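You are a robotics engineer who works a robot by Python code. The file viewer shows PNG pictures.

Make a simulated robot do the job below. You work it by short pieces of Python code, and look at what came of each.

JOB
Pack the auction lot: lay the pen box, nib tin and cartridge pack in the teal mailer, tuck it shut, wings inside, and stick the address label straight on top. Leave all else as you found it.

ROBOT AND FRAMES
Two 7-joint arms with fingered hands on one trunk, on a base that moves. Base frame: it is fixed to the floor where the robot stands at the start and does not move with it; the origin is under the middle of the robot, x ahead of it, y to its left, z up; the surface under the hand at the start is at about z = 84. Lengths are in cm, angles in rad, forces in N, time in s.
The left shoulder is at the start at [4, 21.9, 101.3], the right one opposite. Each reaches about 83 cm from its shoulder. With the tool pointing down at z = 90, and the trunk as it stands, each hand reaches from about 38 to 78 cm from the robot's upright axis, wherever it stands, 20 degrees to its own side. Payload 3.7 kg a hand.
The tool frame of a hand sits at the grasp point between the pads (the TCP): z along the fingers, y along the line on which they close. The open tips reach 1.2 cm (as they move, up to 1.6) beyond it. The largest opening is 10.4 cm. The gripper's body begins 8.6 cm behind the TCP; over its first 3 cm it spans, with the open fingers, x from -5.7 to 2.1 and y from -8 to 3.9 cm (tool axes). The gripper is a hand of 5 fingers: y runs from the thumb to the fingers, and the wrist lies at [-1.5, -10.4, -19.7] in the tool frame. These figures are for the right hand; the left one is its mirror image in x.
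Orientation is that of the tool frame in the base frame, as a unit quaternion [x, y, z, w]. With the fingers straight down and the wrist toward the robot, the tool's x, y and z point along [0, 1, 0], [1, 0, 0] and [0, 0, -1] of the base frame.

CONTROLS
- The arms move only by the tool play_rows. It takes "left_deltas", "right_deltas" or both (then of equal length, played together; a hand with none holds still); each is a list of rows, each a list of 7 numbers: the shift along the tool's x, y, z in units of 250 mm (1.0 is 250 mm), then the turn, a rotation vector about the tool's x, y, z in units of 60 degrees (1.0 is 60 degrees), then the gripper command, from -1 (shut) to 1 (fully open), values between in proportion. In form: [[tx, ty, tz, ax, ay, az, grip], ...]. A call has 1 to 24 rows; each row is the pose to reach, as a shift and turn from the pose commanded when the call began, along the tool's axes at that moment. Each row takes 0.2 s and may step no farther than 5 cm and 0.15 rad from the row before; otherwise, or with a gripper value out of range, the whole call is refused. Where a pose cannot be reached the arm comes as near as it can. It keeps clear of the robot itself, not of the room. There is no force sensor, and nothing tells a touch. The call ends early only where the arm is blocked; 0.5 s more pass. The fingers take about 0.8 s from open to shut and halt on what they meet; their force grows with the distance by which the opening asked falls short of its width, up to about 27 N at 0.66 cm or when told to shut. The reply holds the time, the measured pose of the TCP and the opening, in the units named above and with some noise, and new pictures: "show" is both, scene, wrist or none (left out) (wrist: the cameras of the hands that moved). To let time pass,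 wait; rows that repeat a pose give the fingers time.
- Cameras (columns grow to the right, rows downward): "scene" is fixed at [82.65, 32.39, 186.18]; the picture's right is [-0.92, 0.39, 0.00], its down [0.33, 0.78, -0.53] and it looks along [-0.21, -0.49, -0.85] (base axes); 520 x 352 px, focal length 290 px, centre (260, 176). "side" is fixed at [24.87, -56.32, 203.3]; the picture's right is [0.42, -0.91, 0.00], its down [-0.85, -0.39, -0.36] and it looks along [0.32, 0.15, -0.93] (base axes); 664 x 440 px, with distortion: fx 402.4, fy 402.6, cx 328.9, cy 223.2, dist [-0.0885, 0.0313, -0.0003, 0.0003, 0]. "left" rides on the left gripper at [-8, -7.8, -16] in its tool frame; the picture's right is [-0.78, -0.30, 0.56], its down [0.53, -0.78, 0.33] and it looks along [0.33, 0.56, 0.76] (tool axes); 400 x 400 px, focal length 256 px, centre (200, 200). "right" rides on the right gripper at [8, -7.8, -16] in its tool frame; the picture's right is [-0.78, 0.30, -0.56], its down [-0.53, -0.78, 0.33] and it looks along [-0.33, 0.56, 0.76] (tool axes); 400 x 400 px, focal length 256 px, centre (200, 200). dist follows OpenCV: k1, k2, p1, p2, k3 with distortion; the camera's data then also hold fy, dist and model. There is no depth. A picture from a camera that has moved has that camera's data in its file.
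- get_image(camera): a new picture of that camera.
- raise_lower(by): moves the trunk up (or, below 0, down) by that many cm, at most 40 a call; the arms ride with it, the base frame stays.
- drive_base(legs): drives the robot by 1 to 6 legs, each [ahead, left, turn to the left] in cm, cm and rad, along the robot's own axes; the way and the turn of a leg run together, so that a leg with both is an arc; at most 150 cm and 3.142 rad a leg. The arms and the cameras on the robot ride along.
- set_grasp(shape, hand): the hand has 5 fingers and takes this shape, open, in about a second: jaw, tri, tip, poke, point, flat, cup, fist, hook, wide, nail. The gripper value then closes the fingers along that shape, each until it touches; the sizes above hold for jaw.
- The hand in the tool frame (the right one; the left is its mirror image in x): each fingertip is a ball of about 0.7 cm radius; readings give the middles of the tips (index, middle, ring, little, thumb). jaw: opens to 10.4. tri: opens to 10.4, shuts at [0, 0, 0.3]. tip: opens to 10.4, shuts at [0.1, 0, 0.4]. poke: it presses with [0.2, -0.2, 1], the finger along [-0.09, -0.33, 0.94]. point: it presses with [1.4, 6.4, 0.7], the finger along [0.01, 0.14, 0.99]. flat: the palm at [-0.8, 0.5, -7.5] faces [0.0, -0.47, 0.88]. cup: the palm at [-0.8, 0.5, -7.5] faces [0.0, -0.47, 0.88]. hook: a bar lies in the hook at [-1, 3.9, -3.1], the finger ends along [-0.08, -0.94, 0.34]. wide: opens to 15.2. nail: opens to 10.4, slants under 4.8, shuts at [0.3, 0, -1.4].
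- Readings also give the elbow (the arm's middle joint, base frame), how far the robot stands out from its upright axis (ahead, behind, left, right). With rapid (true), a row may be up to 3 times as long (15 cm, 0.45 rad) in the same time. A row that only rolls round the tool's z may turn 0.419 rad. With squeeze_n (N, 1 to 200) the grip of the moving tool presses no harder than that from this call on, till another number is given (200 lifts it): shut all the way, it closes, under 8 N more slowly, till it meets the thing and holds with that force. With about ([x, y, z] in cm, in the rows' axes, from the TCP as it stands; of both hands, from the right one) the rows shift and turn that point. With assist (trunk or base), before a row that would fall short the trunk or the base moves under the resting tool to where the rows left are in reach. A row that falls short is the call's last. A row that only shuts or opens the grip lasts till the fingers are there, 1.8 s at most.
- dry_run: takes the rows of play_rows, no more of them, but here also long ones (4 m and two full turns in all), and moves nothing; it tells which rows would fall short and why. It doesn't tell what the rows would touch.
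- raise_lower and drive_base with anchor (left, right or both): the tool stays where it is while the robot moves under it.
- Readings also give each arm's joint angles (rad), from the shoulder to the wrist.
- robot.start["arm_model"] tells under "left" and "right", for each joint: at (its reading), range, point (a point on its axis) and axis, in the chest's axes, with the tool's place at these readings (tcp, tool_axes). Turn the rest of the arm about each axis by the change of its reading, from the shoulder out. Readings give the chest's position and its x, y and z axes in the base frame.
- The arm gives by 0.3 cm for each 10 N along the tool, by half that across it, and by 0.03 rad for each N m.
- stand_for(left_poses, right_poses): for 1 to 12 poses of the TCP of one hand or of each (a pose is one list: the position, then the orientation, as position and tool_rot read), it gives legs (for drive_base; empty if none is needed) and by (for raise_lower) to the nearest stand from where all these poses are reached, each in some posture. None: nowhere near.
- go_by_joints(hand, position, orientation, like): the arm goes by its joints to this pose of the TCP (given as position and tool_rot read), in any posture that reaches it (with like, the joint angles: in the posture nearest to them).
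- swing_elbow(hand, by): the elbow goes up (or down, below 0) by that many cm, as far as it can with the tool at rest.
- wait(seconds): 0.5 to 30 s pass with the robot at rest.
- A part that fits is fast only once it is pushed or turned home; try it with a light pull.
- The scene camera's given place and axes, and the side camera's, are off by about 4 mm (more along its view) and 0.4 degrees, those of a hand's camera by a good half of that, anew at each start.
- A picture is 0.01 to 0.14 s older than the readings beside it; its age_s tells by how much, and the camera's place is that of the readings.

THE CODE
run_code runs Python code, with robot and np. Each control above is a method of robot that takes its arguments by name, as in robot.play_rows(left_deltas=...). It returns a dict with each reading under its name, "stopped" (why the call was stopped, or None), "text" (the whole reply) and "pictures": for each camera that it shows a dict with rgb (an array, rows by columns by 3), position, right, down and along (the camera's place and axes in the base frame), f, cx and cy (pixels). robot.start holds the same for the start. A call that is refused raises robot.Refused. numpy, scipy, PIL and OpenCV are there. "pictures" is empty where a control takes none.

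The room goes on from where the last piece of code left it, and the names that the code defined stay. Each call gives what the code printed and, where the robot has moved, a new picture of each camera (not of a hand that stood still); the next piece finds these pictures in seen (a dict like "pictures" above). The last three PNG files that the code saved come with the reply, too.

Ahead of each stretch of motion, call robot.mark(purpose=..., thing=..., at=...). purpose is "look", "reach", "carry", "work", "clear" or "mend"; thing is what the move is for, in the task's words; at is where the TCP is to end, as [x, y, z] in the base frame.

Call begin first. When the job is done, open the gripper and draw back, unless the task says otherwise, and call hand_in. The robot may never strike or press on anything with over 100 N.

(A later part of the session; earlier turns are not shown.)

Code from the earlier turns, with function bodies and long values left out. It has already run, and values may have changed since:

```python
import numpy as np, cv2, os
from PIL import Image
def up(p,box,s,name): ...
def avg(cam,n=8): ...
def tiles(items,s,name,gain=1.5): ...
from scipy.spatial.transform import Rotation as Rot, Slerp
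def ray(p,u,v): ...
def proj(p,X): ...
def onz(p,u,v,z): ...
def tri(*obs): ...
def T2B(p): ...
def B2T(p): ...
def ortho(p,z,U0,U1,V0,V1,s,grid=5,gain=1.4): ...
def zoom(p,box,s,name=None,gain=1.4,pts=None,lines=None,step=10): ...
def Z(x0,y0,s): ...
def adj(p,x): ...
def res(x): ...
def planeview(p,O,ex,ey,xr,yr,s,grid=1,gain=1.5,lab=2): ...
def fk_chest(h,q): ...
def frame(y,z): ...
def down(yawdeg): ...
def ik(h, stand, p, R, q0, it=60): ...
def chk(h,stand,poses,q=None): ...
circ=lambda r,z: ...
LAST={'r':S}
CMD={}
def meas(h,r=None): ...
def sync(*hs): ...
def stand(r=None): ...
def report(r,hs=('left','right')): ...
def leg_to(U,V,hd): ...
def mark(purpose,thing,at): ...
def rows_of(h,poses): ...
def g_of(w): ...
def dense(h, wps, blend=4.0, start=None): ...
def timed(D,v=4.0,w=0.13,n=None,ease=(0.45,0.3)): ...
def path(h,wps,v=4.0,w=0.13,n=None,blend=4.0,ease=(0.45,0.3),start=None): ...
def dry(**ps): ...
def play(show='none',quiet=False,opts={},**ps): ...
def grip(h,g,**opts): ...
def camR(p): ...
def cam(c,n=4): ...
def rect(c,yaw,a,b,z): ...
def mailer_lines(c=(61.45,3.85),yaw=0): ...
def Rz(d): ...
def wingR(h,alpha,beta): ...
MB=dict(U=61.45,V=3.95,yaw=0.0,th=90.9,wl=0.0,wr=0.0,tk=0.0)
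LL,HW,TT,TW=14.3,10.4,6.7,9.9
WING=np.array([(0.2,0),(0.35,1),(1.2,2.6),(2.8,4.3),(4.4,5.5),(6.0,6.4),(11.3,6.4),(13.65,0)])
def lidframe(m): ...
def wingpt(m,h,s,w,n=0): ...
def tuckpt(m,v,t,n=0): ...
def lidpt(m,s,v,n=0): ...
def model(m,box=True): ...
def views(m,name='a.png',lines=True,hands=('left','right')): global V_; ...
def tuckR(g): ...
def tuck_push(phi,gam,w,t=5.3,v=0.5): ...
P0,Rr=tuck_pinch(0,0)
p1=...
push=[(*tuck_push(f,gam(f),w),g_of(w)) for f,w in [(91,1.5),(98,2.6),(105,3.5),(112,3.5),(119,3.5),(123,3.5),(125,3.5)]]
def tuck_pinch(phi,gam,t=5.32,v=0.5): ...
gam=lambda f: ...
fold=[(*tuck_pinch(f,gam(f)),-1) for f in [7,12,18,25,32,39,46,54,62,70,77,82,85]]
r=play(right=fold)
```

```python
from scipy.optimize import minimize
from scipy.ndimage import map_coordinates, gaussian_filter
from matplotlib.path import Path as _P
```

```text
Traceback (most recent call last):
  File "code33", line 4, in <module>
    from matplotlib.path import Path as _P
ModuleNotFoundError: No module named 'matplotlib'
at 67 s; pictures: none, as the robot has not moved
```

```python
def faces(m):
    F=[np.array([lidpt(m,s,v) for s,v in [(0,HW),(LL,HW),(LL,-HW),(0,-HW)]])]
    for h in ('left','right'): F.append(np.array([wingpt(m,h,s,w) for s,w in WING]))
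    F.append(np.array([tuckpt(m,v,t) for v,t in [(TW,0),(TW,TT-2),(TW-.6,TT-.6),(TW-2,TT),(2-TW,TT),(.6-TW,TT-.6),(-TW,TT-2),(-TW,0)]]))
    top=B2T(rect((m['U'],m['V']),m['yaw'],14.8,23.1,91.8)); bot=top-[0,0,7.7]
    for i in range(4): F.append(np.array([top[i],top[i+1],bot[i+1],bot[i]]))
    return F
def samples(m,n=6):
    F=faces(m); P=[];D=[];I=[]
    for k,f in enumerate(F):
        for i in range(len(f)):
            a,b=f[i],f[(i+1)%len(f)]
            if k in(1,2,3) and i==len(f)-1: continue
            nn=[12,2,2,3,10,10,10,10][k] if k not in (1,2,3) else ([0,1,2,2,2,5,6][i] if k<3 else [5,1,1,14,1,1,5][i])
            for t in (np.arange(nn)+.5)/max(nn,1): P.append(a+t*(b-a)); D.append((b-a)/np.linalg.norm(b-a)); I.append(k)
    return np.array(P),np.array(D),np.array(I)
def visible(m,p):
    F=faces(m); P,D,I=samples(m); o=B2T(p['position']); vis=np.ones(len(P),bool)
    for k,f in enumerate(F):
        c=f.mean(0); u,s,vt=np.linalg.svd(f-c); n=vt[2]; t=((c-o)@n)/((P-o)@n+1e-12); X=o+t[:,None]*(P-o)
        poly=((f-c)@vt[:2].T).astype(np.float32); q=(X-c)@vt[:2].T
        ins=np.array([cv2.pointPolygonTest(poly,(float(a),float(b)),True)>0.05 for a,b in q])
        vis&=~(ins&(t>0)&((1-t)*np.linalg.norm(P-o,axis=1)>0.15))
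    uv=proj(p,T2B(P)); Hh,W=p['rgb'].shape[:2]
    return vis&(uv[:,0]>3)&(uv[:,1]>3)&(uv[:,0]<W-3)&(uv[:,1]<Hh-3)&((T2B(P)-p['position'])@p['along']>2)
def tealness(p):
    a=p['rgb'].astype(float)+3; return np.clip(np.log((a[...,1]+a[...,2])/2/a[...,0]),0.2,0.75)
def fit(m,keys,cams=None,sig=(2.5,1.2)):
    cams=cams or list(V_); m=dict(m); sc_=dict(U=.3,V=.3,yaw=1,th=2,wl=4,wr=4,tk=4)
    for sg in sig:
        G={}
        for c in cams:
            T=tealness(V_[c]); s=sg*(0.7 if c in('side','scene') else 1.3)
            Lm=np.log(V_[c]['rgb'].astype(float).mean(2)+10)*0.25*(gaussian_filter(T,2)>0.4)
            Lg=np.log(V_[c]['rgb'].astype(float).mean(2)+10); near=gaussian_filter(T,2)>0.38
            G[c]=(gaussian_filter(T,s,order=(0,1))*s,gaussian_filter(T,s,order=(1,0))*s,gaussian_filter(Lg,s,order=(0,1))*s*near*.3,gaussian_filter(Lg,s,order=(1,0))*s*near*.3,visible(m,V_[c]))
        def f(x):
            mm=dict(m,**{k:m[k]+xi*sc_[k] for k,xi in zip(keys,x)}); P,D,I=samples(mm); tot=0
            for c in cams:
                gx,gy,lx,ly,vis=G[c]; a=proj(V_[c],T2B(P[vis])); d=proj(V_[c],T2B(P[vis]+.1*D[vis]))-a; d/=np.linalg.norm(d,axis=1)[:,None]+1e-9
                co=[a[:,1]-.5,a[:,0]-.5]; S_=lambda A:map_coordinates(A,co,order=1,mode='nearest')
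                tot+=np.abs(-d[:,1]*S_(gx)+d[:,0]*S_(gy)).sum()+np.abs(-d[:,1]*S_(lx)+d[:,0]*S_(ly)).sum()
            return -tot
        x0=np.zeros(len(keys)); o=minimize(f,x0,method='Nelder-Mead',options=dict(initial_simplex=np.vstack([x0,np.eye(len(keys))]),xatol=.05,fatol=.01,maxfev=500))
        m.update({k:m[k]+xi*sc_[k] for k,xi in zip(keys,o.x)})
    print({k:round(float(v),2) for k,v in m.items()},round(o.fun,1)); return m
def show(m,hands=('left','right'),lines=True):
    L=model(m) if lines else None
    a=zoom(V_['side'],(205,125,345,280),4.2,gain=1.6,lines=L,step=20); b=zoom(V_['scene'],(205,115,320,235),651/120,gain=1.8,lines=L,step=20)
    n=min(len(a),len(b)); Image.fromarray(np.hstack([a[:n],b[:n]])).save('a.png')
    Image.fromarray(np.hstack([zoom(V_[c],(0,0,400,400),2.0,gain=1.4,lines=L,step=20) for c in hands])).save('b.png')
def look(cs=('side','scene','left','right')):
    global V_
    V_={c:cam(c) for c in cs}
M1=fit(dict(MB,U=63.1,th=84,tk=75),['U','V','yaw','th','tk','wl','wr']); show(M1)
```

```text
{'U': 63.18, 'V': 4.13, 'yaw': 0.55, 'th': 83.45, 'wl': 3.68, 'wr': 2.08, 'tk': 73.95} -78.0
at 67 s; pictures: a.png, b.png
```

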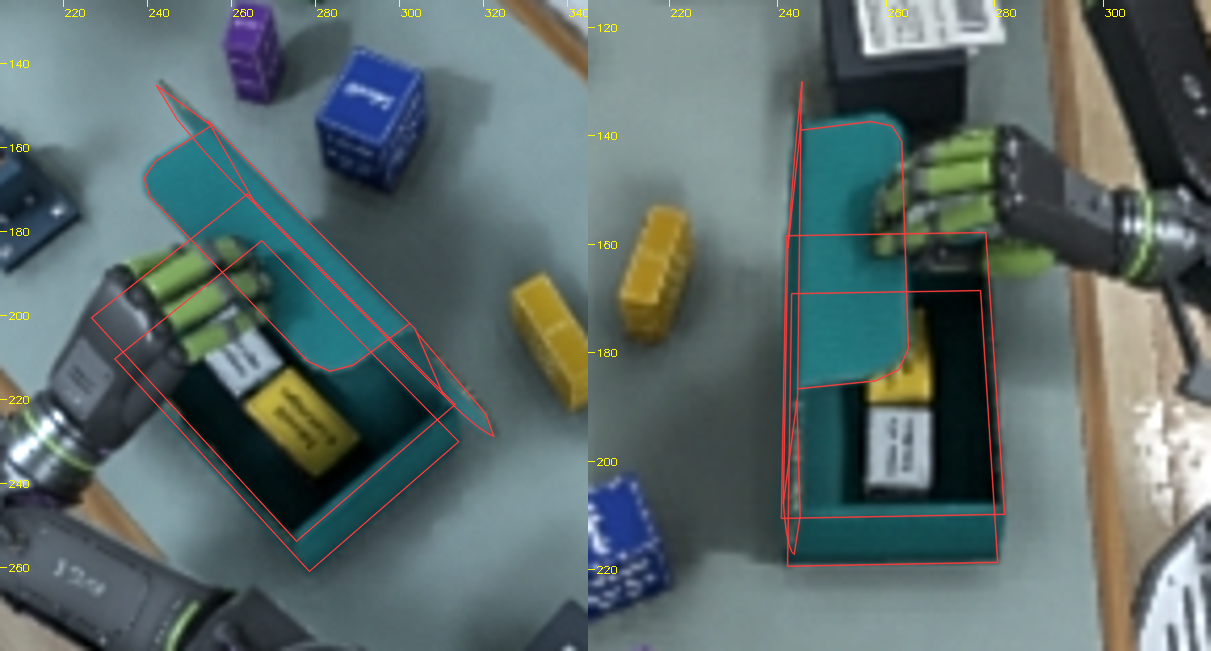

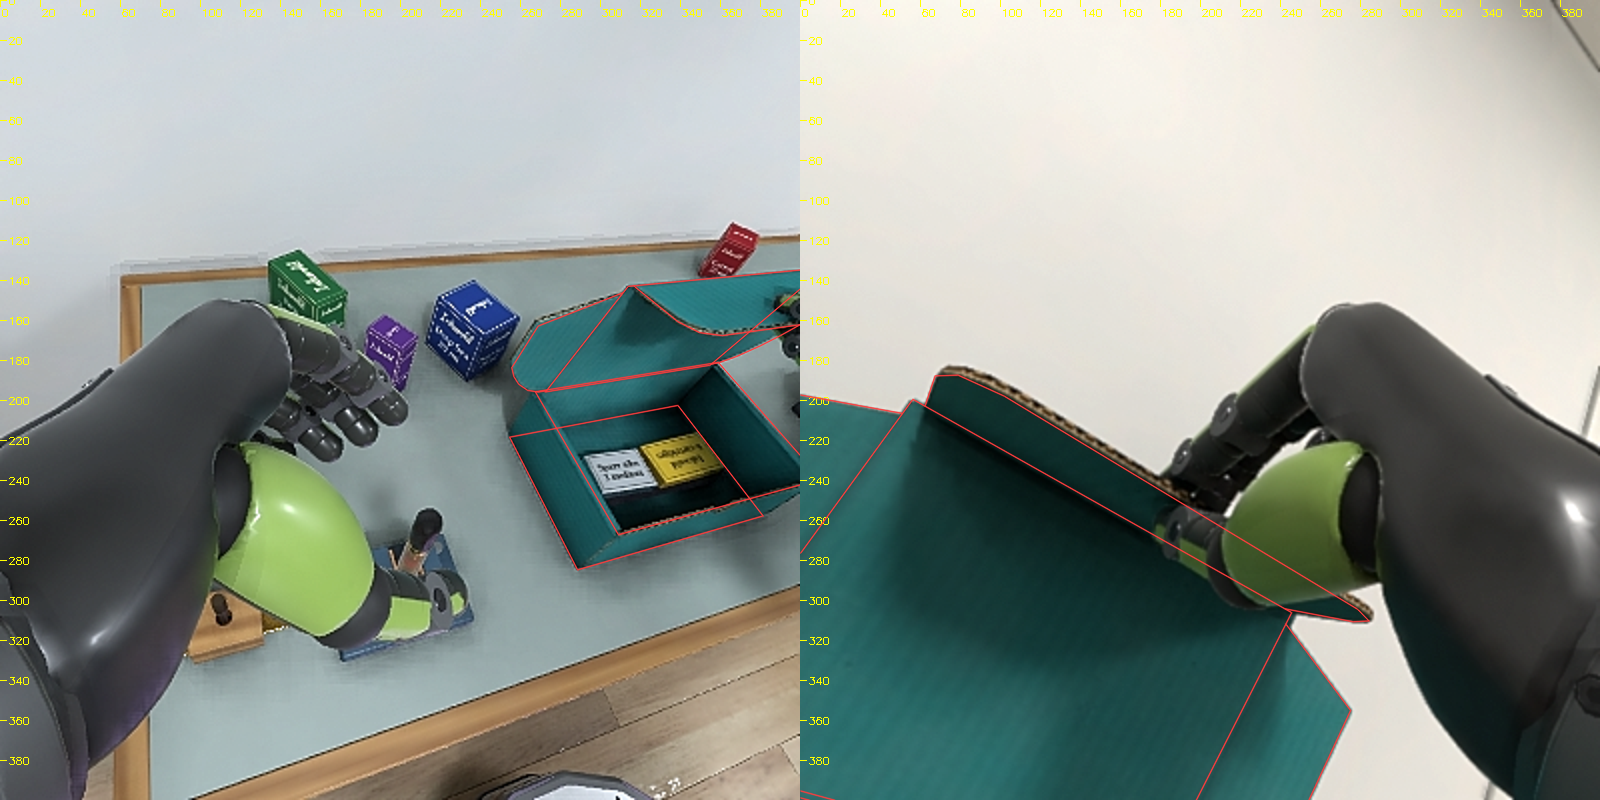

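```python
MB=dict(M1,wl=1.5,wr=1.5)
off=np.array([0.2,0,-0.25])
def tk1(phi,gam):
    R=tuckR(gam); p=tuckpt(dict(MB,tk=phi),0.4,5.3)-R@[0,-0.35,0.35]; return p+off,R
def tk2(phi,gam,w,t=5.3):
    R=tuckR(gam); return tuckpt(dict(MB,tk=phi),0.4,t,0.8)-R@[0,w/2+0.6,0.4]+off,R
print(CMD['right'][0],tk1(74,72)[0])
rows=[(*tk1(f,g),-1) for f,g in [(79,75),(86,78),(93,80)]]+[(*tk2(f,80,w),g_of(w)) for f,w in [(100,1.2),(107,2.4),(114,3.2),(121,3.2),(127,3.2),(131,3.2),(132,3.2)]]
print(np.array([p for p,_,_ in rows]).round(1).tolist())
mark('work','tuck flap',rows[-1][0])
if dry(right=rows):
    r=play(right=rows); print(r['right_fingertips']); look(); M2=fit(dict(MB,tk=130),['U','V','yaw','th','tk']); show(M2)
```

```text
[ 63.47   4.45 106.98] [ 63.6    4.54 106.92]
[[63.5, 4.5, 106.4], [63.5, 4.5, 105.8], [63.5, 4.5, 105.1], [63.1, 4.5, 103.8], [63.2, 4.5, 102.5], [63.3, 4.5, 101.5], [63.6, 4.5, 100.9], [63.9, 4.5, 100.4], [64.1, 4.5, 100.1], [64.2, 4.5, 100.1]]
10 rows; every row is in reach
t 69.5 stopped None stand [ 12.5   3.3   0.2 117.3]
  right [ 64.09   4.51 100.21] dp [-0.07 -0.04  0.14] da 0.8 w 3.47 elbow [ 44. -26. 102.] q [ 1.06  0.28 -1.83  1.78 -1.03 -1.75  1.77]
[[0.66, 2.48, 0.37], [-1.09, 2.51, 0.41], [-2.67, 2.27, 0.0], [-4.27, 2.5, -1.24], [0.01, -2.33, 0.3]]
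{'U': 63.2, 'V': 4.12, 'yaw': 0.7, 'th': 87.43, 'wl': 1.5, 'wr': 1.5, 'tk': 129.18} -75.4
at 70 s; pictures: scene, right, side, a.png, b.png
```

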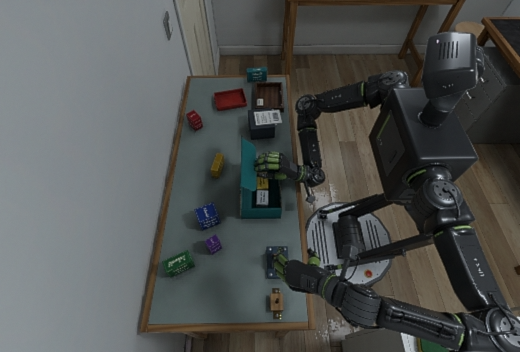

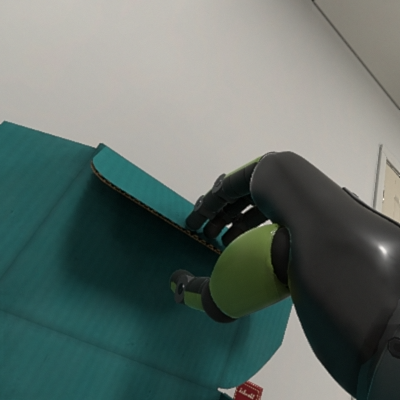

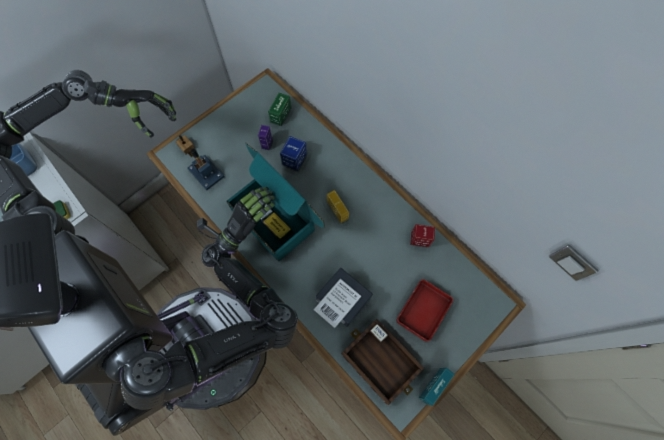

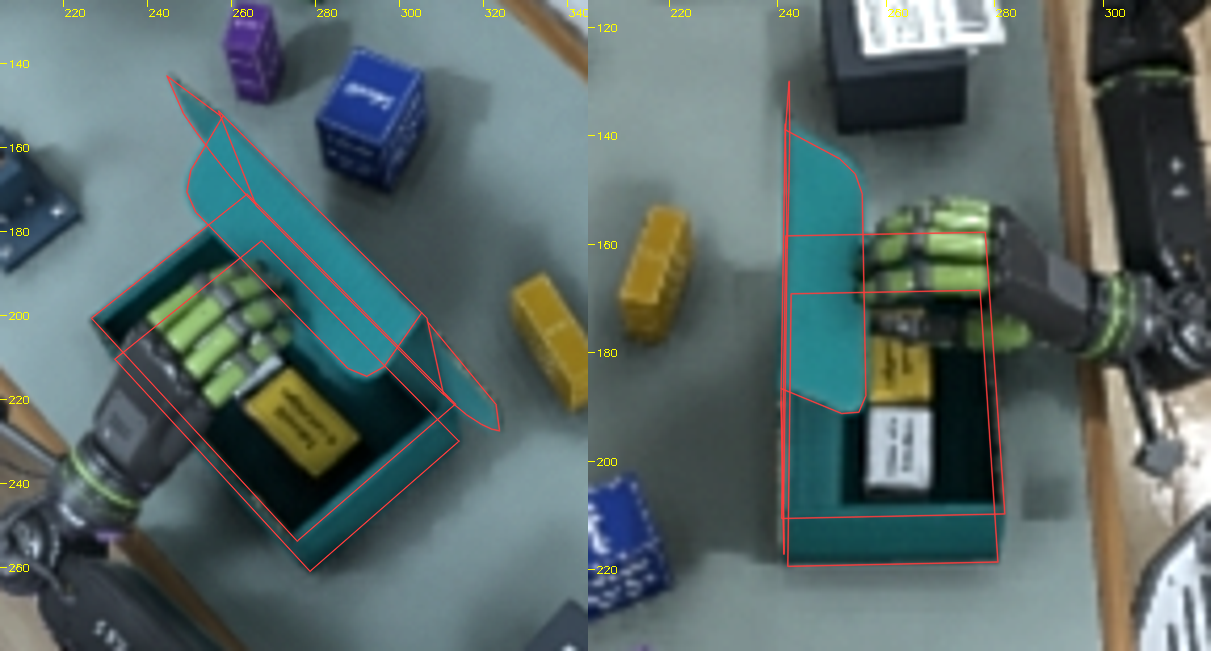

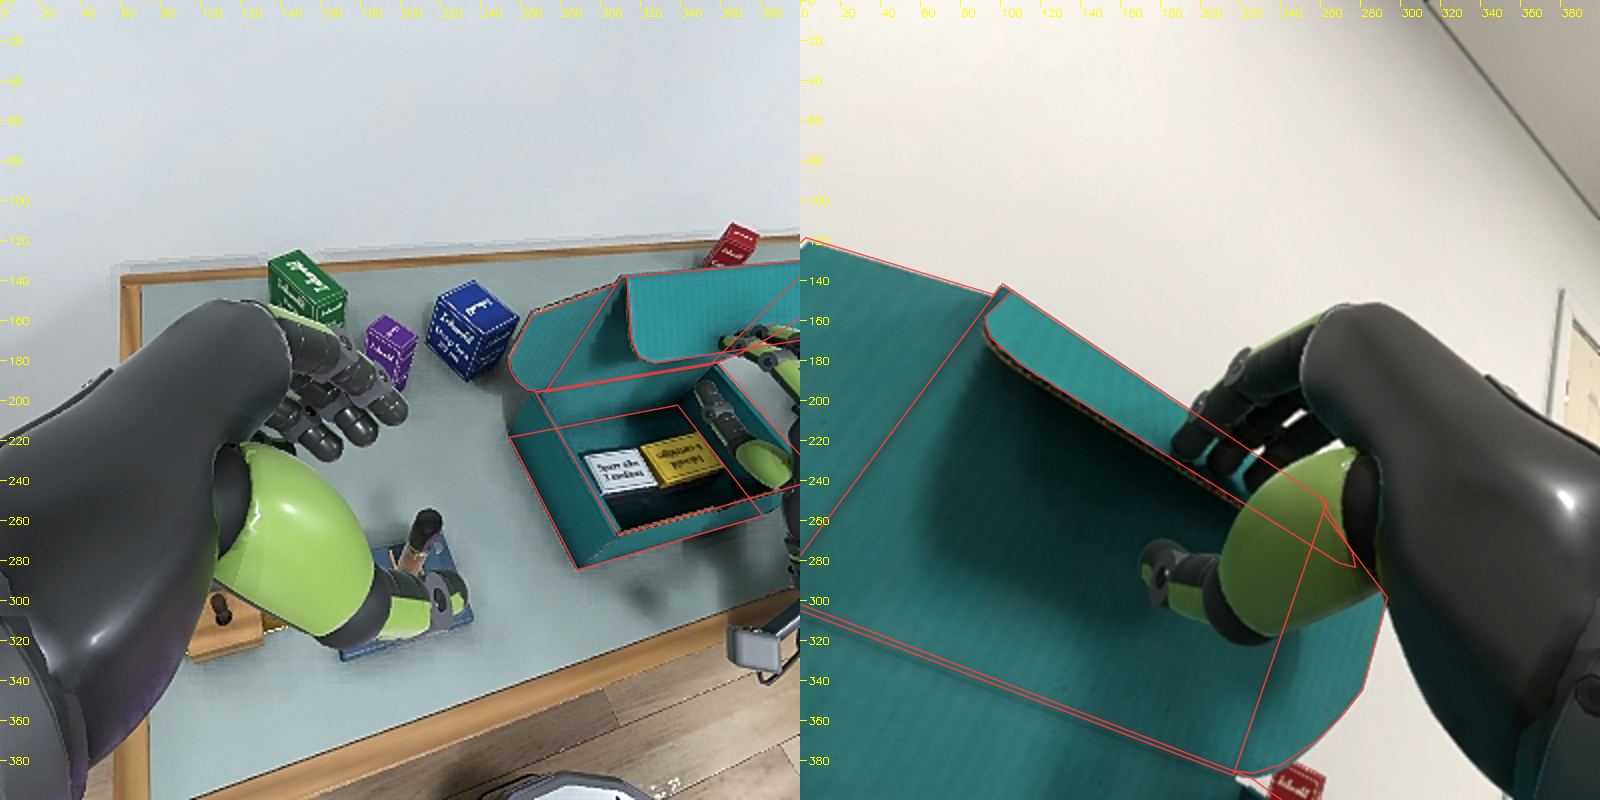

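```python
p,R=CMD['right']
tgt=p+[-5.5,0,4.5]
mark('clear','tuck flap',tgt)
r=play(right=path('right',[(p+[-2.0,0,2.6],tuckR(76),None),(tgt,tuckR(68),None)],v=2.0,blend=1.5,ease=(0.5,0.5)))
look(); M3=fit(dict(M2,tk=100,th=89),['th','tk'],sig=(5,2.5,1.2)); show(M3)
```

```text
t 71.2 stopped None stand [ 12.6   3.4   0.2 117.3]
  right [ 58.63   4.5  104.59] dp [-0.04 -0.05  0.02] da 0.4 w 3.31 elbow [ 42. -26.  99.] q [ 0.92  0.3  -1.57  2.14 -0.93 -1.74  1.35]
{'U': 63.2, 'V': 4.12, 'yaw': 0.7, 'th': 90.4, 'wl': 1.5, 'wr': 1.5, 'tk': 94.66} -68.8
at 71 s; pictures: scene, right, side, a.png, b.png
```

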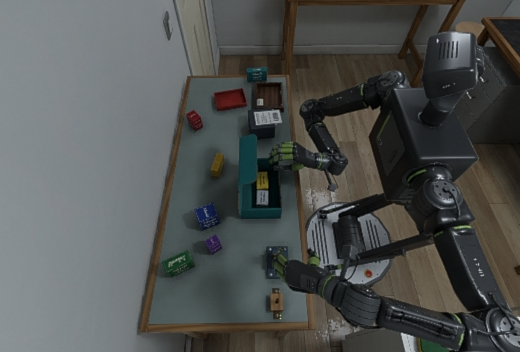

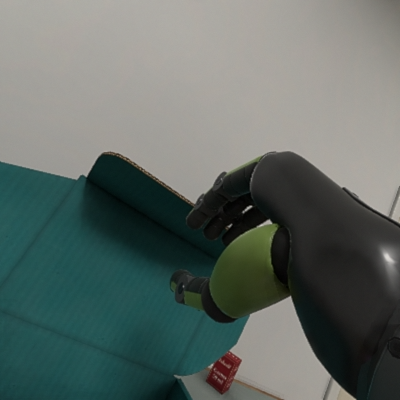

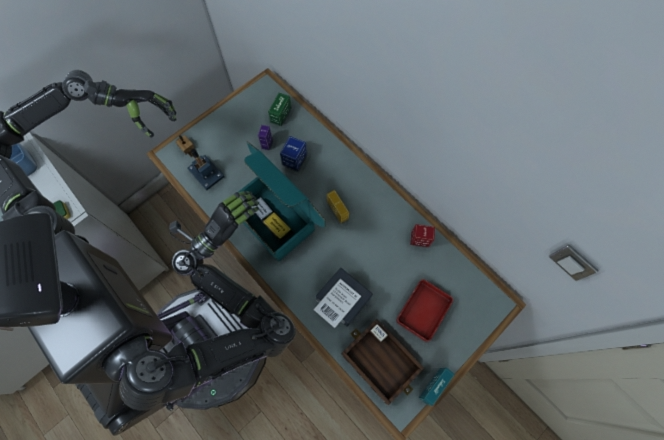

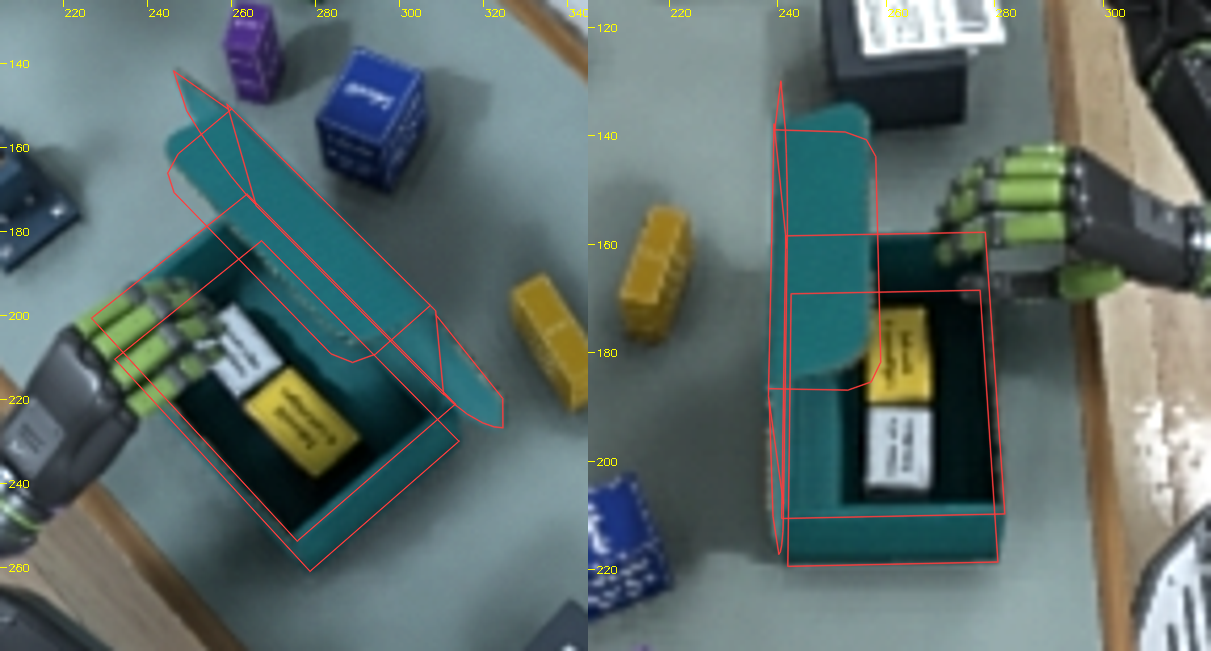

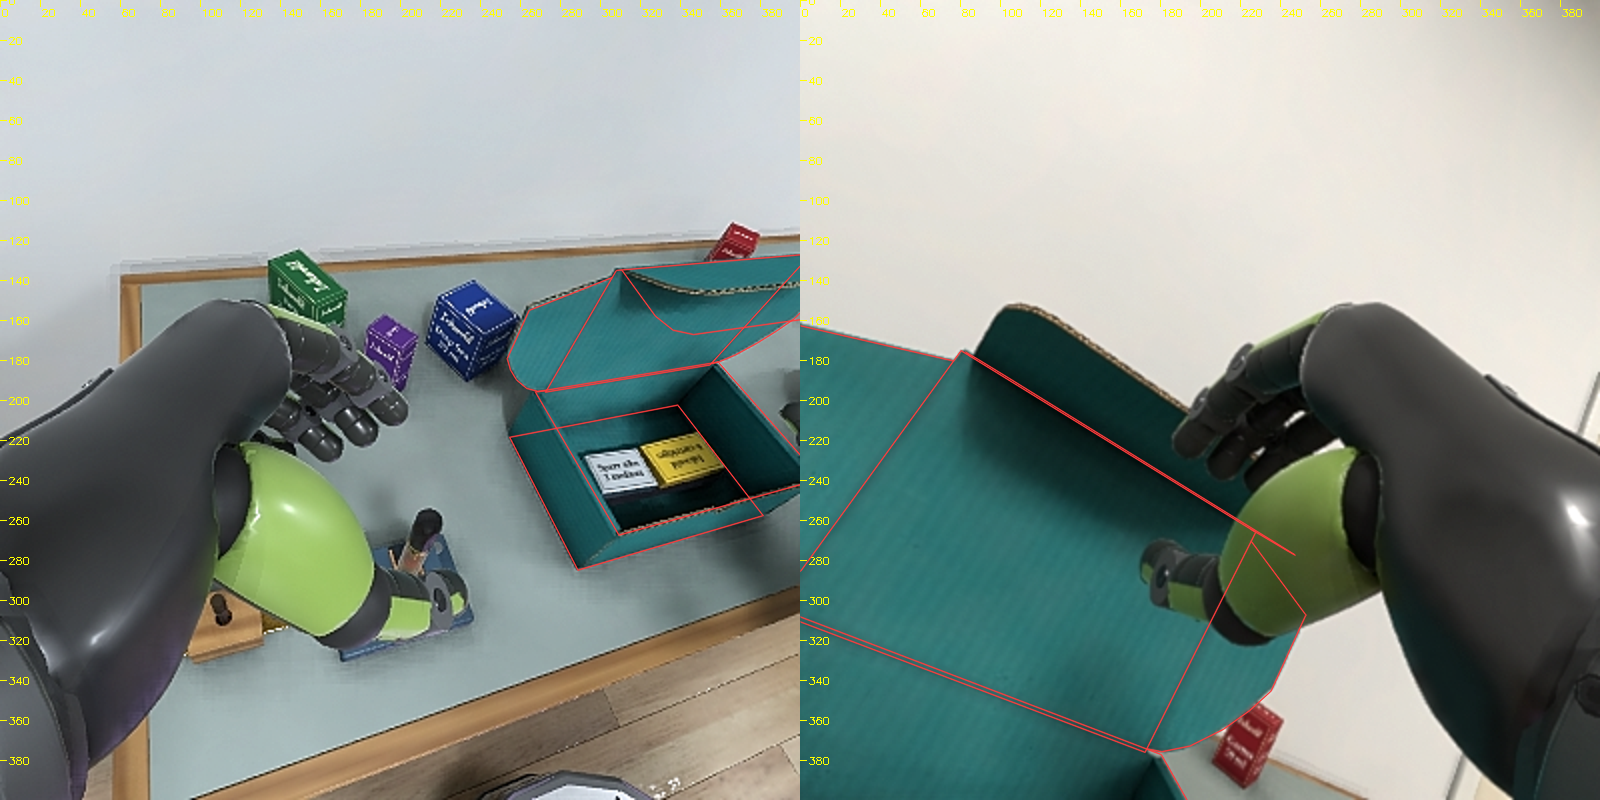

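```python
M3=fit(dict(M3,tk=70),['th','tk'],sig=(3,1.2)); show(M3)
```

```text
{'U': 63.2, 'V': 4.12, 'yaw': 0.7, 'th': 90.39, 'wl': 1.5, 'wr': 1.5, 'tk': 68.36} -76.5
at 71 s; pictures: a.png, b.png
```

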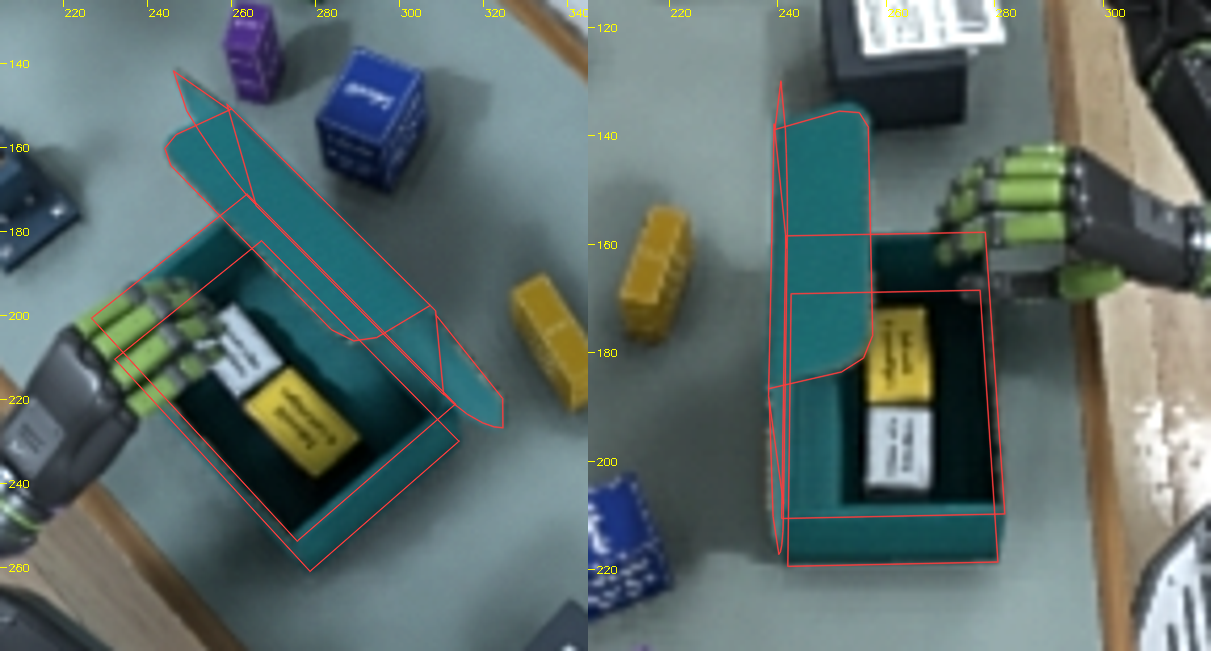

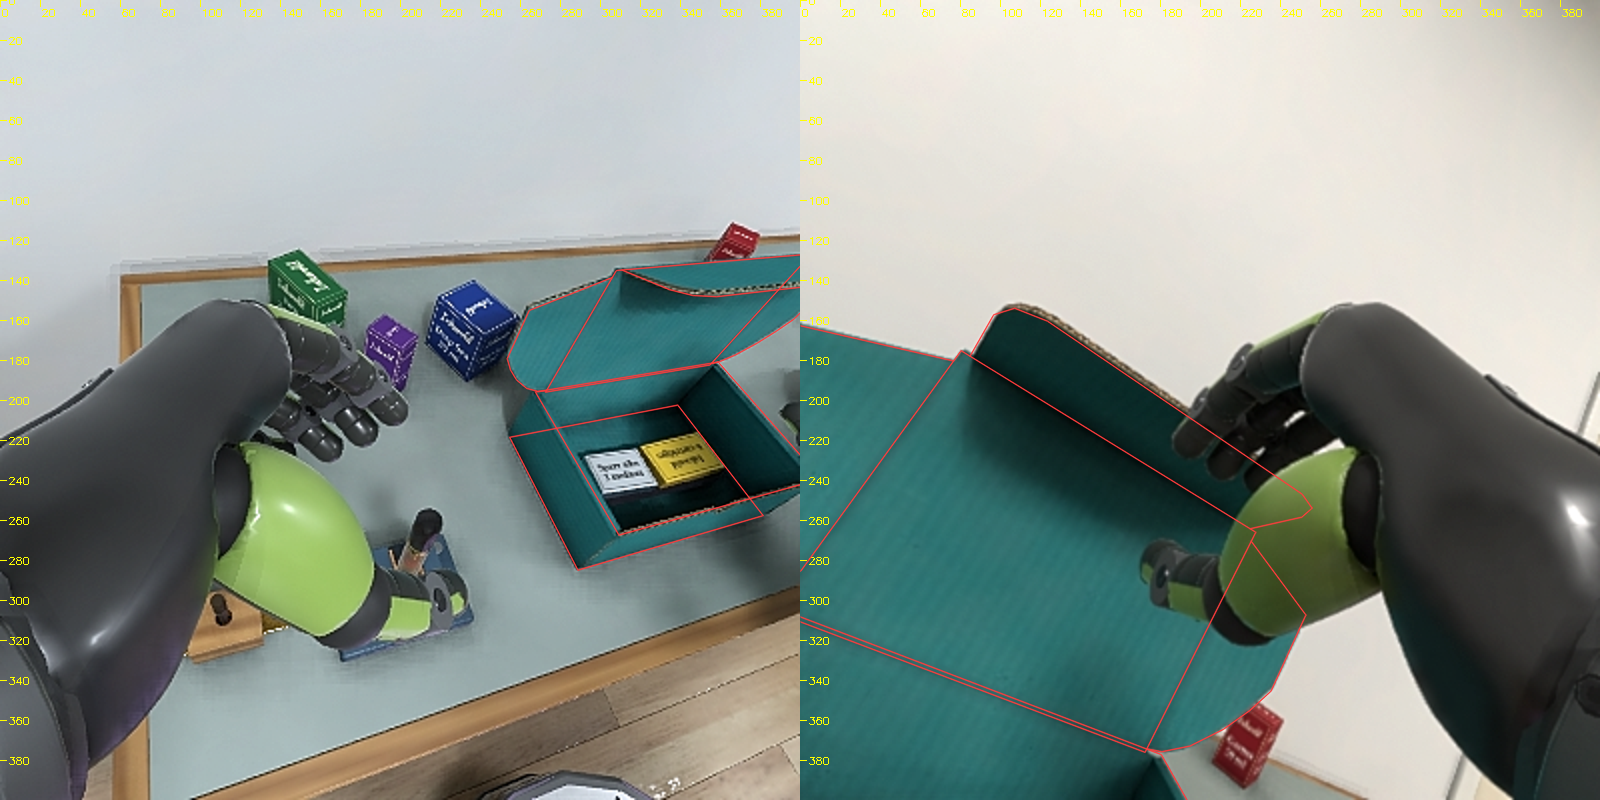

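```python
def hand_spheres(h,w):
    S_=[]; yt=w/2+0.7
    def cap(a,b,ra,rb,n,name):
        for t in np.linspace(0,1,n): S_.append((*(np.array(a)*(1-t)+np.array(b)*t),ra*(1-t)+rb*t,name))
    py=np.interp(w,[0,4.3,10.4],[3.3,4.5,5.0]); dy=np.interp(w,[0,4.3,10.4],[2.0,3.7,5.6])
    for nm,x,xm,dz,e in [('index',0.6,1.0,0,0),('middle',-1.1,-1.0,0,0.4),('ring',-2.75,-2.8,-0.35,0.3),('little',-4.3,-4.6,-1.6,-0.3)]:
        tip=(x,yt,0.38+dz); dip=(x,dy+e*.5,-1.1+dz); pip=((x+xm)/2,py+e,-3.2+dz*.6); mcp=(xm,2.5,-7.5+dz*.3)
        S_.append((*tip,0.7,nm+'_tip')); cap(np.array(tip)*.5+np.array(dip)*.5,dip,.72,.8,2,nm); cap(dip,pip,.8,.95,3,nm); cap(pip,mcp,.95,1.2,4,nm)
        cap(mcp,(xm*.55-0.7,-5.3,-13.7),1.45,2.2,6,'palm')
    ip=(0.3,-np.interp(w,[0,4.3,10.4],[1.9,3.9,5.8]),-2.0); mp=(0.5,-np.interp(w,[0,4.3,10.4],[3.4,4.3,5.0]),-5.3)
    S_.append((0,-yt,0.32,0.7,'thumb_tip')); cap((0.15,(ip[1]-yt)/2,-.85),ip,.78,.9,2,'thumb'); cap(ip,mp,.9,1.3,4,'thumb'); cap(mp,(0.4,-3.5,-9),1.5,2.0,4,'thumb')
    cap((-1.5,-7.1,-15.3),(-1.5,-10.4,-19.7),3.1,5.0,3,'wrist'); cap((-1.5,-8.5,-17),(8,-8.6,-17),1.2,1.2,5,'cam'); S_.append((8.3,-8.5,-17,2.6,'cam'))
    A=np.array([s[:4] for s in S_],float)
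    if h=='left': A[:,0]*=-1
    return A,[s[4] for s in S_]
def d_poly(P,f):
    c=f.mean(0); u,s,vt=np.linalg.svd(f-c); q=(P-c)@vt[:2].T; n=(P-c)@vt[2]; poly=((f-c)@vt[:2].T).astype(np.float32)
    e=np.array([max(0,-cv2.pointPolygonTest(poly,(float(a),float(b)),True)) for a,b in q]); return np.hypot(e,n)
def d_box(P,lo,hi): return np.linalg.norm(np.maximum(0,np.maximum(np.array(lo)-P,P-np.array(hi))),axis=1)
ENV={'table':([46.5,-68,60],[101,53.5,84.1]),'vise':([53.5,26.5,84],[61.5,38.5,91]),'vpen':([56.3,31.4,84],[58.4,33.6,100]),'block':([56,43,84],[60.5,48.5,91.5]),
     'disp':([56,-36,84],[68.6,-23,91.6]),'label':([53.2,-34.6,91],[57,-26,91.9]),'blue':([78.5,11.5,84],[88,21,92.5]),'purple':([77,25,84],[82,30,92.5]),'yellow':([78.5,-12.5,84],[83.5,-2.5,89.6]),'crate':([50.5,-59,84],[65,-40,89])}
FN=['lid','wingL','wingR','flap','wallL','wallF','wallR','wallB']
def clear(h,p,R,g,m,ignore=(),k=3):
    A,N=hand_spheres(h,max(0,(g+1)/2*10.4)); P=np.array(p)+A[:,:3]@R.T; out={}
    D={n:d_box(P,*b)-A[:,3] for n,b in ENV.items()}
    if m is not None:
        F=faces(m)
        for n,f in zip(['lid','wingL','wingR','flap'],F[:4]): D[n]=d_poly(P,f)-A[:,3]-0.15
        Pl=(P-[m['U'],m['V'],0])@Rz(m['yaw'])
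        for n,b in {'wallL':([-7.4,10.6,84],[7.4,11.6,92]),'wallR':([-7.4,-11.6,84],[7.4,-10.6,92]),'wallF':([-7.4,-11.6,84],[-7.1,11.6,91.8]),'wallB':([7.1,-11.6,84],[7.4,11.6,91.8])}.items(): D[n]=d_box(Pl,*b)-A[:,3]
    for n,d in D.items():
        for i,nm in enumerate(N):
            if (nm,n) in ignore: continue
            if d[i]<out.get((nm,n),99): out[(nm,n)]=d[i]
    return ' '.join('%s/%s %.1f'%(a,b,v) for (a,b),v in sorted(out.items(),key=lambda x:x[1])[:k])
def hh(l,r):
    A,_=hand_spheres('left',(l[2]+1)*5.2);B,_=hand_spheres('right',(r[2]+1)*5.2)
    P=l[0]+A[:,:3]@l[1].T;Q=r[0]+B[:,:3]@r[1].T
    return (np.linalg.norm(P[:,None]-Q[None],axis=2)-A[:,3][:,None]-B[:,3][None]).min()
MB=dict(M3,wl=1.0,wr=1.0)
WK={'left':'wl','right':'wr'}
def wR(h,al,be): return Rz(MB['yaw'])@wingR(h,al,be)
def w_pinch(h,phi,al,be=40,s=9.3,w=4.6):
    R=wR(h,al,be); return wingpt(dict(MB,**{WK[h]:phi}),h,s,w)-R@[0,-0.35,0.35],R,-1
def w_push(h,phi,al,op,w,be=40,s=9.75):
    R=wR(h,al,be); sx=0.6 if h=='right' else -0.6
    return wingpt(dict(MB,**{WK[h]:phi}),h,s,w,0.82)-R@[sx,op/2+0.65,0.38],R,g_of(op)
AP={};FO={};PU={}
for h,sg in (('left',1),('right',-1)):
    P0,R0_,_=w_pinch(h,1,0); pre=P0-4.8*R0_[:,2]
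    if h=='right': wps=[([57,-10,106],Slerp([0,1],Rot.from_matrix([CMD[h][1],R0_]))(0.5).as_matrix(),None),([64,-18,106],R0_,g_of(4.2)),(pre+[0,-.7,0],R0_,None),(P0,R0_,None)]
    else: wps=[([66,27,107],R0_,g_of(4.2)),(pre+[0,.7,0],R0_,None),(P0,R0_,None)]
    AP[h]=path(h,wps,v=3.0,w=0.14,blend=2.0,ease=(0.45,0.2),n=None if h=='right' else 19)
    FO[h]=[w_pinch(h,f,a) for f,a in [(4,3),(10,9),(17,16),(25,24),(33,32),(41,40),(49,47),(57,53),(65,57)]]
    PU[h]=[w_push(h,f,a,op,w) for f,a,op,w in [(73,57,1.2,4.35),(82,54,2.4,4.5),(91,50,3.2,4.65),(100,46,3.4,4.8),(107,43,3.4,4.95),(110,42,3.4,5.0)]]
print(len(AP['left']),len(AP['right']))
for h in AP:
    for x in AP[h][::2]+AP[h][-1:]: print(h,x[0],clear(h,*x,MB))
phis=[4,10,17,25,33,41,49,57,65,73,82,91,100,107,110]
for f,l,r_ in zip(phis,FO['left']+PU['left'],FO['right']+PU['right']):
    ig=[(a,b) for a in ['index_tip','middle_tip','ring_tip','thumb_tip'] for b in ['wingL','wingR']] if f<80 else [('index_tip','wingL')]
    print(f,l[0],'hh %.1f'%hh(l,r_),clear('left',*l,dict(MB,wl=f,wr=f),ig,4))
```

```text
19 17
left [ 54.75  36.57 109.76] ring_tip/vpen 8.5 middle_tip/vpen 8.7 ring/vpen 9.2
left [ 56.93  34.72 109.23] ring_tip/vpen 7.4 middle_tip/vpen 7.9 little_tip/vpen 8.1
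left [ 59.33  32.68 108.64] ring_tip/vpen 7.2 little_tip/vpen 7.4 thumb_tip/vpen 7.7
left [ 61.8   30.57 108.03] thumb_tip/vpen 7.2 little_tip/vpen 7.9 thumb/vpen 7.9
left [ 64.2   28.53 107.44] thumb_tip/vpen 7.7 thumb/vpen 8.0 index_tip/wingL 8.0
left [ 66.67  26.55 106.59] index_tip/wingL 5.4 middle_tip/wingL 5.7 index/wingL 6.1
left [ 69.04  24.92 105.19] index_tip/wingL 3.5 middle_tip/wingL 3.9 index/wingL 4.4
left [ 70.6   22.78 103.5 ] thumb_tip/wingL 2.0 index_tip/wingL 2.6 middle_tip/wingL 3.0
left [ 70.63  20.39 101.82] thumb_tip/wingL 1.6 thumb/wingL 2.0 index_tip/wingL 2.3
left [ 70.64  19.48 101.18] thumb_tip/wingL 1.6 thumb/wingL 2.0 index_tip/wingL 2.3
left [ 70.64  19.48 101.18] thumb_tip/wingL 1.6 thumb/wingL 2.0 index_tip/wingL 2.3
right [ 58.52   3.27 104.69] index_tip/flap 4.1 middle_tip/flap 4.1 middle/flap 4.2
right [ 57.95  -1.72 105.18] middle/flap 4.2 middle_tip/flap 4.2 index_tip/flap 4.3
right [ 57.32  -7.24 105.73] index_tip/flap 5.3 index/flap 5.4 middle_tip/flap 5.8
right [ 58.33 -11.52 106.  ] index_tip/flap 6.7 index/flap 6.9 middle_tip/flap 7.9
right [ 60.99 -14.56 106.  ] middle_tip/wingR 7.1 middle/wingR 7.3 index_tip/wingR 7.4
right [ 63.66 -17.58 106.  ] index_tip/wingR 6.1 middle_tip/wingR 6.3 index/wingR 6.4
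right [ 69.04 -16.16 104.76] index_tip/wingR 2.8 middle_tip/wingR 3.3 index/wingR 3.7
right [ 71.03 -12.7  102.34] thumb_tip/wingR 1.6 thumb/wingR 2.1 index_tip/wingR 2.3
right [ 71.01 -11.05 101.18] thumb_tip/wingR 1.6 thumb/wingR 2.0 index_tip/wingR 2.3
right [ 71.01 -11.05 101.18] thumb_tip/wingR 1.6 thumb/wingR 2.0 index_tip/wingR 2.3
4 [ 70.39  19.49 101.18] hh 27.9 thumb/wingL 0.0 index/wingL 0.8 middle/wingL 1.0 ring/wingL 1.1
10 [ 69.88  19.46 101.18] hh 28.0 thumb/wingL 0.0 index/wingL 0.8 middle/wingL 1.0 ring/wingL 1.1
17 [ 69.29  19.35 101.18] hh 28.0 thumb/wingL 0.0 index/wingL 0.8 middle/wingL 1.0 ring/wingL 1.1
25 [ 68.64  19.15 101.19] hh 27.5 thumb/wingL 0.0 index/wingL 0.8 middle/wingL 1.0 ring/wingL 1.1
33 [ 68.03  18.86 101.19] hh 26.8 thumb/wingL 0.0 index/wingL 0.8 middle/wingL 1.0 ring/wingL 1.1
41 [ 67.46  18.48 101.2 ] hh 24.3 thumb/wingL 0.0 index/wingL 0.8 middle/wingL 1.0 ring/wingL 1.1
49 [ 66.96  18.03 101.2 ] hh 20.6 thumb/wingL -0.0 index/wingL 0.8 middle/wingL 1.0 ring/wingL 1.1
57 [ 66.53  17.51 101.2 ] hh 17.2 thumb/wingL -0.0 index/wingL 0.8 middle/wingL 1.0 ring/wingL 1.2
65 [ 66.2   16.95 101.2 ] hh 14.5 thumb/wingL -0.1 index/wingL 0.8 middle/wingL 1.1 ring/wingL 1.3
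73 [ 65.25  15.93 101.21] hh 12.5 index/wingL 0.7 thumb/wingL 0.9 middle/wingL 1.1 ring/wingL 1.5
82 [ 64.45  14.88 101.21] hh 11.6 middle_tip/wingL 0.5 index/wingL 0.7 ring_tip/wingL 1.2 middle/wingL 1.3
91 [ 63.81  13.98 101.22] hh 11.4 index/wingL 0.7 middle_tip/wingL 0.7 middle/wingL 1.5 ring_tip/wingL 1.6
100 [ 63.46  13.28 101.22] hh 11.6 index/wingL 0.7 middle_tip/wingL 0.9 middle/wingL 1.7 ring_tip/wingL 2.0
107 [ 63.3   12.76 101.22] hh 11.7 index/wingL 0.7 middle_tip/wingL 1.0 middle/wingL 1.7 ring_tip/wingL 2.2
110 [ 63.28  12.52 101.22] hh 11.6 index/wingL 0.7 middle_tip/wingL 1.0 middle/wingL 1.7 ring_tip/wingL 2.2
at 71 s; pictures: none, as the robot has not moved
```

```python
def two_tips(h,pt,pf,zd):
    # thumb ball at pt, index ball at pf, tool z as near zd as can be
    sx=0.6 if h=='right' else -0.6; d=np.array(pf)-np.array(pt); Ld=np.linalg.norm(d); dy=np.sqrt(Ld**2-0.36)
    Rw=frame(d,np.array(zd)-d*(d@zd)/Ld**2); Rl=frame([sx,dy,0],[0,0,1]); R=Rw@Rl.T
    return np.array(pt)-R@[0,-dy/2,0.35],R,g_of(dy-1.35)
def Lgrip(h,th,phi,zd,st=10.0,wt=4.3,sf=8.0,din=3.8,nf=0.85,nt=0.82,m=None):
    sg=1 if h=='left' else -1; m=dict(m or MB,th=th,wl=phi,wr=phi)
    return two_tips(h,wingpt(m,h,st,wt,nt),lidpt(m,sf,sg*(HW-din),nf),np.array(zd,float)*[1,-sg,1])
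s3=stand()
for h in ('left','right'):
    q=LAST['r'][h+'_joint angles']
    for th,zd in [(90,(-.45,.8,-.45)),(75,(-.35,.72,-.6)),(60,(-.2,.62,-.75)),(45,(-.1,.5,-.85)),(34,(0,.45,-.9))]:
        x=Lgrip(h,th,98,zd); q,e,a,pts=ik(h,s3,x[0],x[1],q)
        print(h,th,x[0],'op %.1f'%((x[2]+1)*5.2),'wrist',pts[5].round(0),'elb',pts[3].round(0),'q',q.round(1),'e %.1f'%e,clear(h,*x,dict(MB,th=th,wl=98,wr=98),[('index_tip','lid'),('thumb_tip','wingL'),('thumb_tip','wingR')],6))
for th in (90,70,60,50,45,40,35,30):
    m=dict(MB,th=th,wl=90); print(th,[round(91.9-wingpt(m,'left',s,w)[2],1) for s,w in WING],'thumb z',wingpt(m,'left',10,4.3)[2].round(1))
```

```text
left 90 [ 68.84  13.19 100.53] op 5.5 wrist [ 73.  33. 111.] elb [ 45.  38. 110.] q [ 1.3  0.5 -1.1  0.8  2.1 -1.4  0.2] e 0.0 middle_tip/lid -0.1 ring_tip/lid 0.1 index/lid 0.7 middle/lid 0.7 thumb/wingL 0.8 ring/lid 0.9
left 75 [66.6  13.16 99.86] op 5.5 wrist [ 68.  32. 112.] elb [ 41.  43. 108.] q [ 1.2  0.6 -1.   1.2  2.  -1.2  0.2] e 0.0 middle_tip/lid 0.0 ring_tip/lid 0.3 index/lid 0.7 thumb/wingL 0.7 middle/lid 0.8 ring/lid 1.0
left 60 [64.6  13.14 98.64] op 5.5 wrist [ 62.  31. 112.] elb [ 38.  47. 108.] q [ 1.1  0.8 -1.1  1.6  1.8 -0.9  0.2] e 0.0 middle_tip/lid 0.1 ring_tip/lid 0.5 thumb/wingL 0.6 index/lid 0.7 middle/lid 0.9 ring_tip/wingL 1.2
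left 45 [62.98 13.12 96.92] op 5.5 wrist [ 56.  30. 110.] elb [ 34.  49. 107.] q [ 1.   0.9 -1.1  1.8  1.6 -0.7  0.2] e 0.0 middle_tip/lid 0.2 ring_tip/lid 0.5 thumb/wingL 0.6 index/lid 0.7 middle/lid 0.9 ring_tip/wingL 1.2
left 34 [62.11 13.11 95.41] op 5.5 wrist [ 53.  30. 107.] elb [ 32.  51. 106.] q [ 0.9  1.  -1.1  1.9  1.5 -0.5  0.1] e 0.0 middle_tip/lid 0.2 ring_tip/lid 0.5 thumb/wingL 0.6 index/lid 0.7 middle/lid 0.9 thumb_tip/wallL 0.9
right 90 [ 69.06  -4.8  100.53] op 5.5 wrist [ 74. -24. 111.] elb [ 45. -29. 109.] q [ 1.3  0.4 -1.   0.7  2.1 -1.5  0.2] e 0.0 middle_tip/lid -0.1 ring_tip/lid 0.1 index/lid 0.7 middle/lid 0.7 thumb/wingR 0.8 ring/lid 0.9
right 75 [66.82 -4.83 99.86] op 5.5 wrist [ 69. -24. 112.] elb [ 42. -35. 108.] q [ 1.2  0.6 -1.   1.2  1.9 -1.2  0.2] e 0.0 middle_tip/lid 0.0 ring_tip/lid 0.3 index/lid 0.7 thumb/wingR 0.7 middle/lid 0.8 ring/lid 1.0
right 60 [64.82 -4.85 98.65] op 5.5 wrist [ 63. -22. 112.] elb [ 39. -39. 107.] q [ 1.1  0.7 -1.   1.5  1.8 -1.   0.2] e 0.0 middle_tip/lid 0.1 ring_tip/lid 0.5 thumb/wingR 0.6 index/lid 0.7 middle/lid 0.9 ring_tip/wingR 1.2
right 45 [63.19 -4.87 96.92] op 5.5 wrist [ 57. -22. 110.] elb [ 35. -41. 106.] q [ 0.9  0.9 -1.   1.8  1.6 -0.7  0.2] e 0.0 middle_tip/lid 0.2 ring_tip/lid 0.6 thumb/wingR 0.6 index/lid 0.7 middle/lid 0.9 ring_tip/wingR 1.2
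right 34 [62.32 -4.88 95.41] op 5.5 wrist [ 54. -22. 107.] elb [ 33. -42. 104.] q [ 0.8  0.9 -1.   1.9  1.4 -0.5  0.1] e 0.0 middle_tip/lid 0.2 ring_tip/lid 0.6 thumb/wingR 0.6 index/lid 0.7 thumb_tip/wallR 0.9 middle/lid 0.9
90 [np.float64(0.0), np.float64(-0.1), np.float64(-1.0), np.float64(-2.5), np.float64(-4.2), np.float64(-5.8), np.float64(-11.0), np.float64(-13.4)] thumb z 101.6
70 [np.float64(0.1), np.float64(0.3), np.float64(0.0), np.float64(-0.9), np.float64(-2.0), np.float64(-3.2), np.float64(-8.2), np.float64(-12.6)] thumb z 99.6
60 [np.float64(0.1), np.float64(0.4), np.float64(0.5), np.float64(-0.0), np.float64(-0.8), np.float64(-1.7), np.float64(-6.3), np.float64(-11.6)] thumb z 98.2
50 [np.float64(0.1), np.float64(0.6), np.float64(1.0), np.float64(0.9), np.float64(0.4), np.float64(-0.2), np.float64(-4.3), np.float64(-10.2)] thumb z 96.5
45 [np.float64(0.1), np.float64(0.7), np.float64(1.2), np.float64(1.3), np.float64(1.0), np.float64(0.5), np.float64(-3.2), np.float64(-9.4)] thumb z 95.7
40 [np.float64(0.1), np.float64(0.8), np.float64(1.5), np.float64(1.7), np.float64(1.6), np.float64(1.3), np.float64(-2.1), np.float64(-8.5)] thumb z 94.8
35 [np.float64(0.1), np.float64(0.9), np.float64(1.7), np.float64(2.2), np.float64(2.2), np.float64(2.1), np.float64(-1.0), np.float64(-7.6)] thumb z 93.9
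30 [np.float64(0.2), np.float64(0.9), np.float64(1.9), np.float64(2.6), np.float64(2.8), np.float64(2.8), np.float64(0.1), np.float64(-6.6)] thumb z 92.9
at 71 s; pictures: none, as the robot has not moved
```

```python
AP['left']=path('left',[([66,27,107],AP['left'][-1][1],g_of(4.2)),(AP['left'][-1][0]-4.8*AP['left'][-1][1][:,2]+[0,.7,0],None,None),(AP['left'][-1][0],None,None)],v=3.0,w=0.14,blend=2.0,ease=(0.45,0.2),n=len(AP['right']))
mark('reach','wings',AP['right'][-1][0])
if dry(left=AP['left']+FO['left']+PU['left'],right=AP['right']+FO['right']+PU['right']):
    r=play(**AP)
    r=play(opts=dict(squeeze_n=6),**{h:[(*CMD[h],-1)] for h in ('left','right')}); print(r['left_fingertips'],r['right_fingertips'])
    look(); M4=fit(MB,['U','V','yaw','th','tk','wl','wr']); show(M4)
```

```text
32 rows; right hand would fall short: row 4, 5, 6 (row 4: joint 4 at its end (1 is at the shoulder); short by 2.8 cm and 0.14 rad; another posture of the arm reaches the last pose; with assist the robot looks for a place from which the rows are in reach)
left fingertips at the last pose, as now bent (base frame): [[67.0, -12.1, 101.5], [66.6, -11.1, 100.2], [66.1, -9.8, 99.1], [65.6, -8.0, 98.7], [59.8, -14.3, 101.1]]
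right fingertips at the last pose, as now bent (base frame): [[58.6, -30.0, 101.4], [57.6, -30.5, 100.1], [56.5, -31.2, 99.2], [54.8, -32.2, 98.7], [56.1, -26.0, 101.0]]
at 71 s; pictures: scene, side
```

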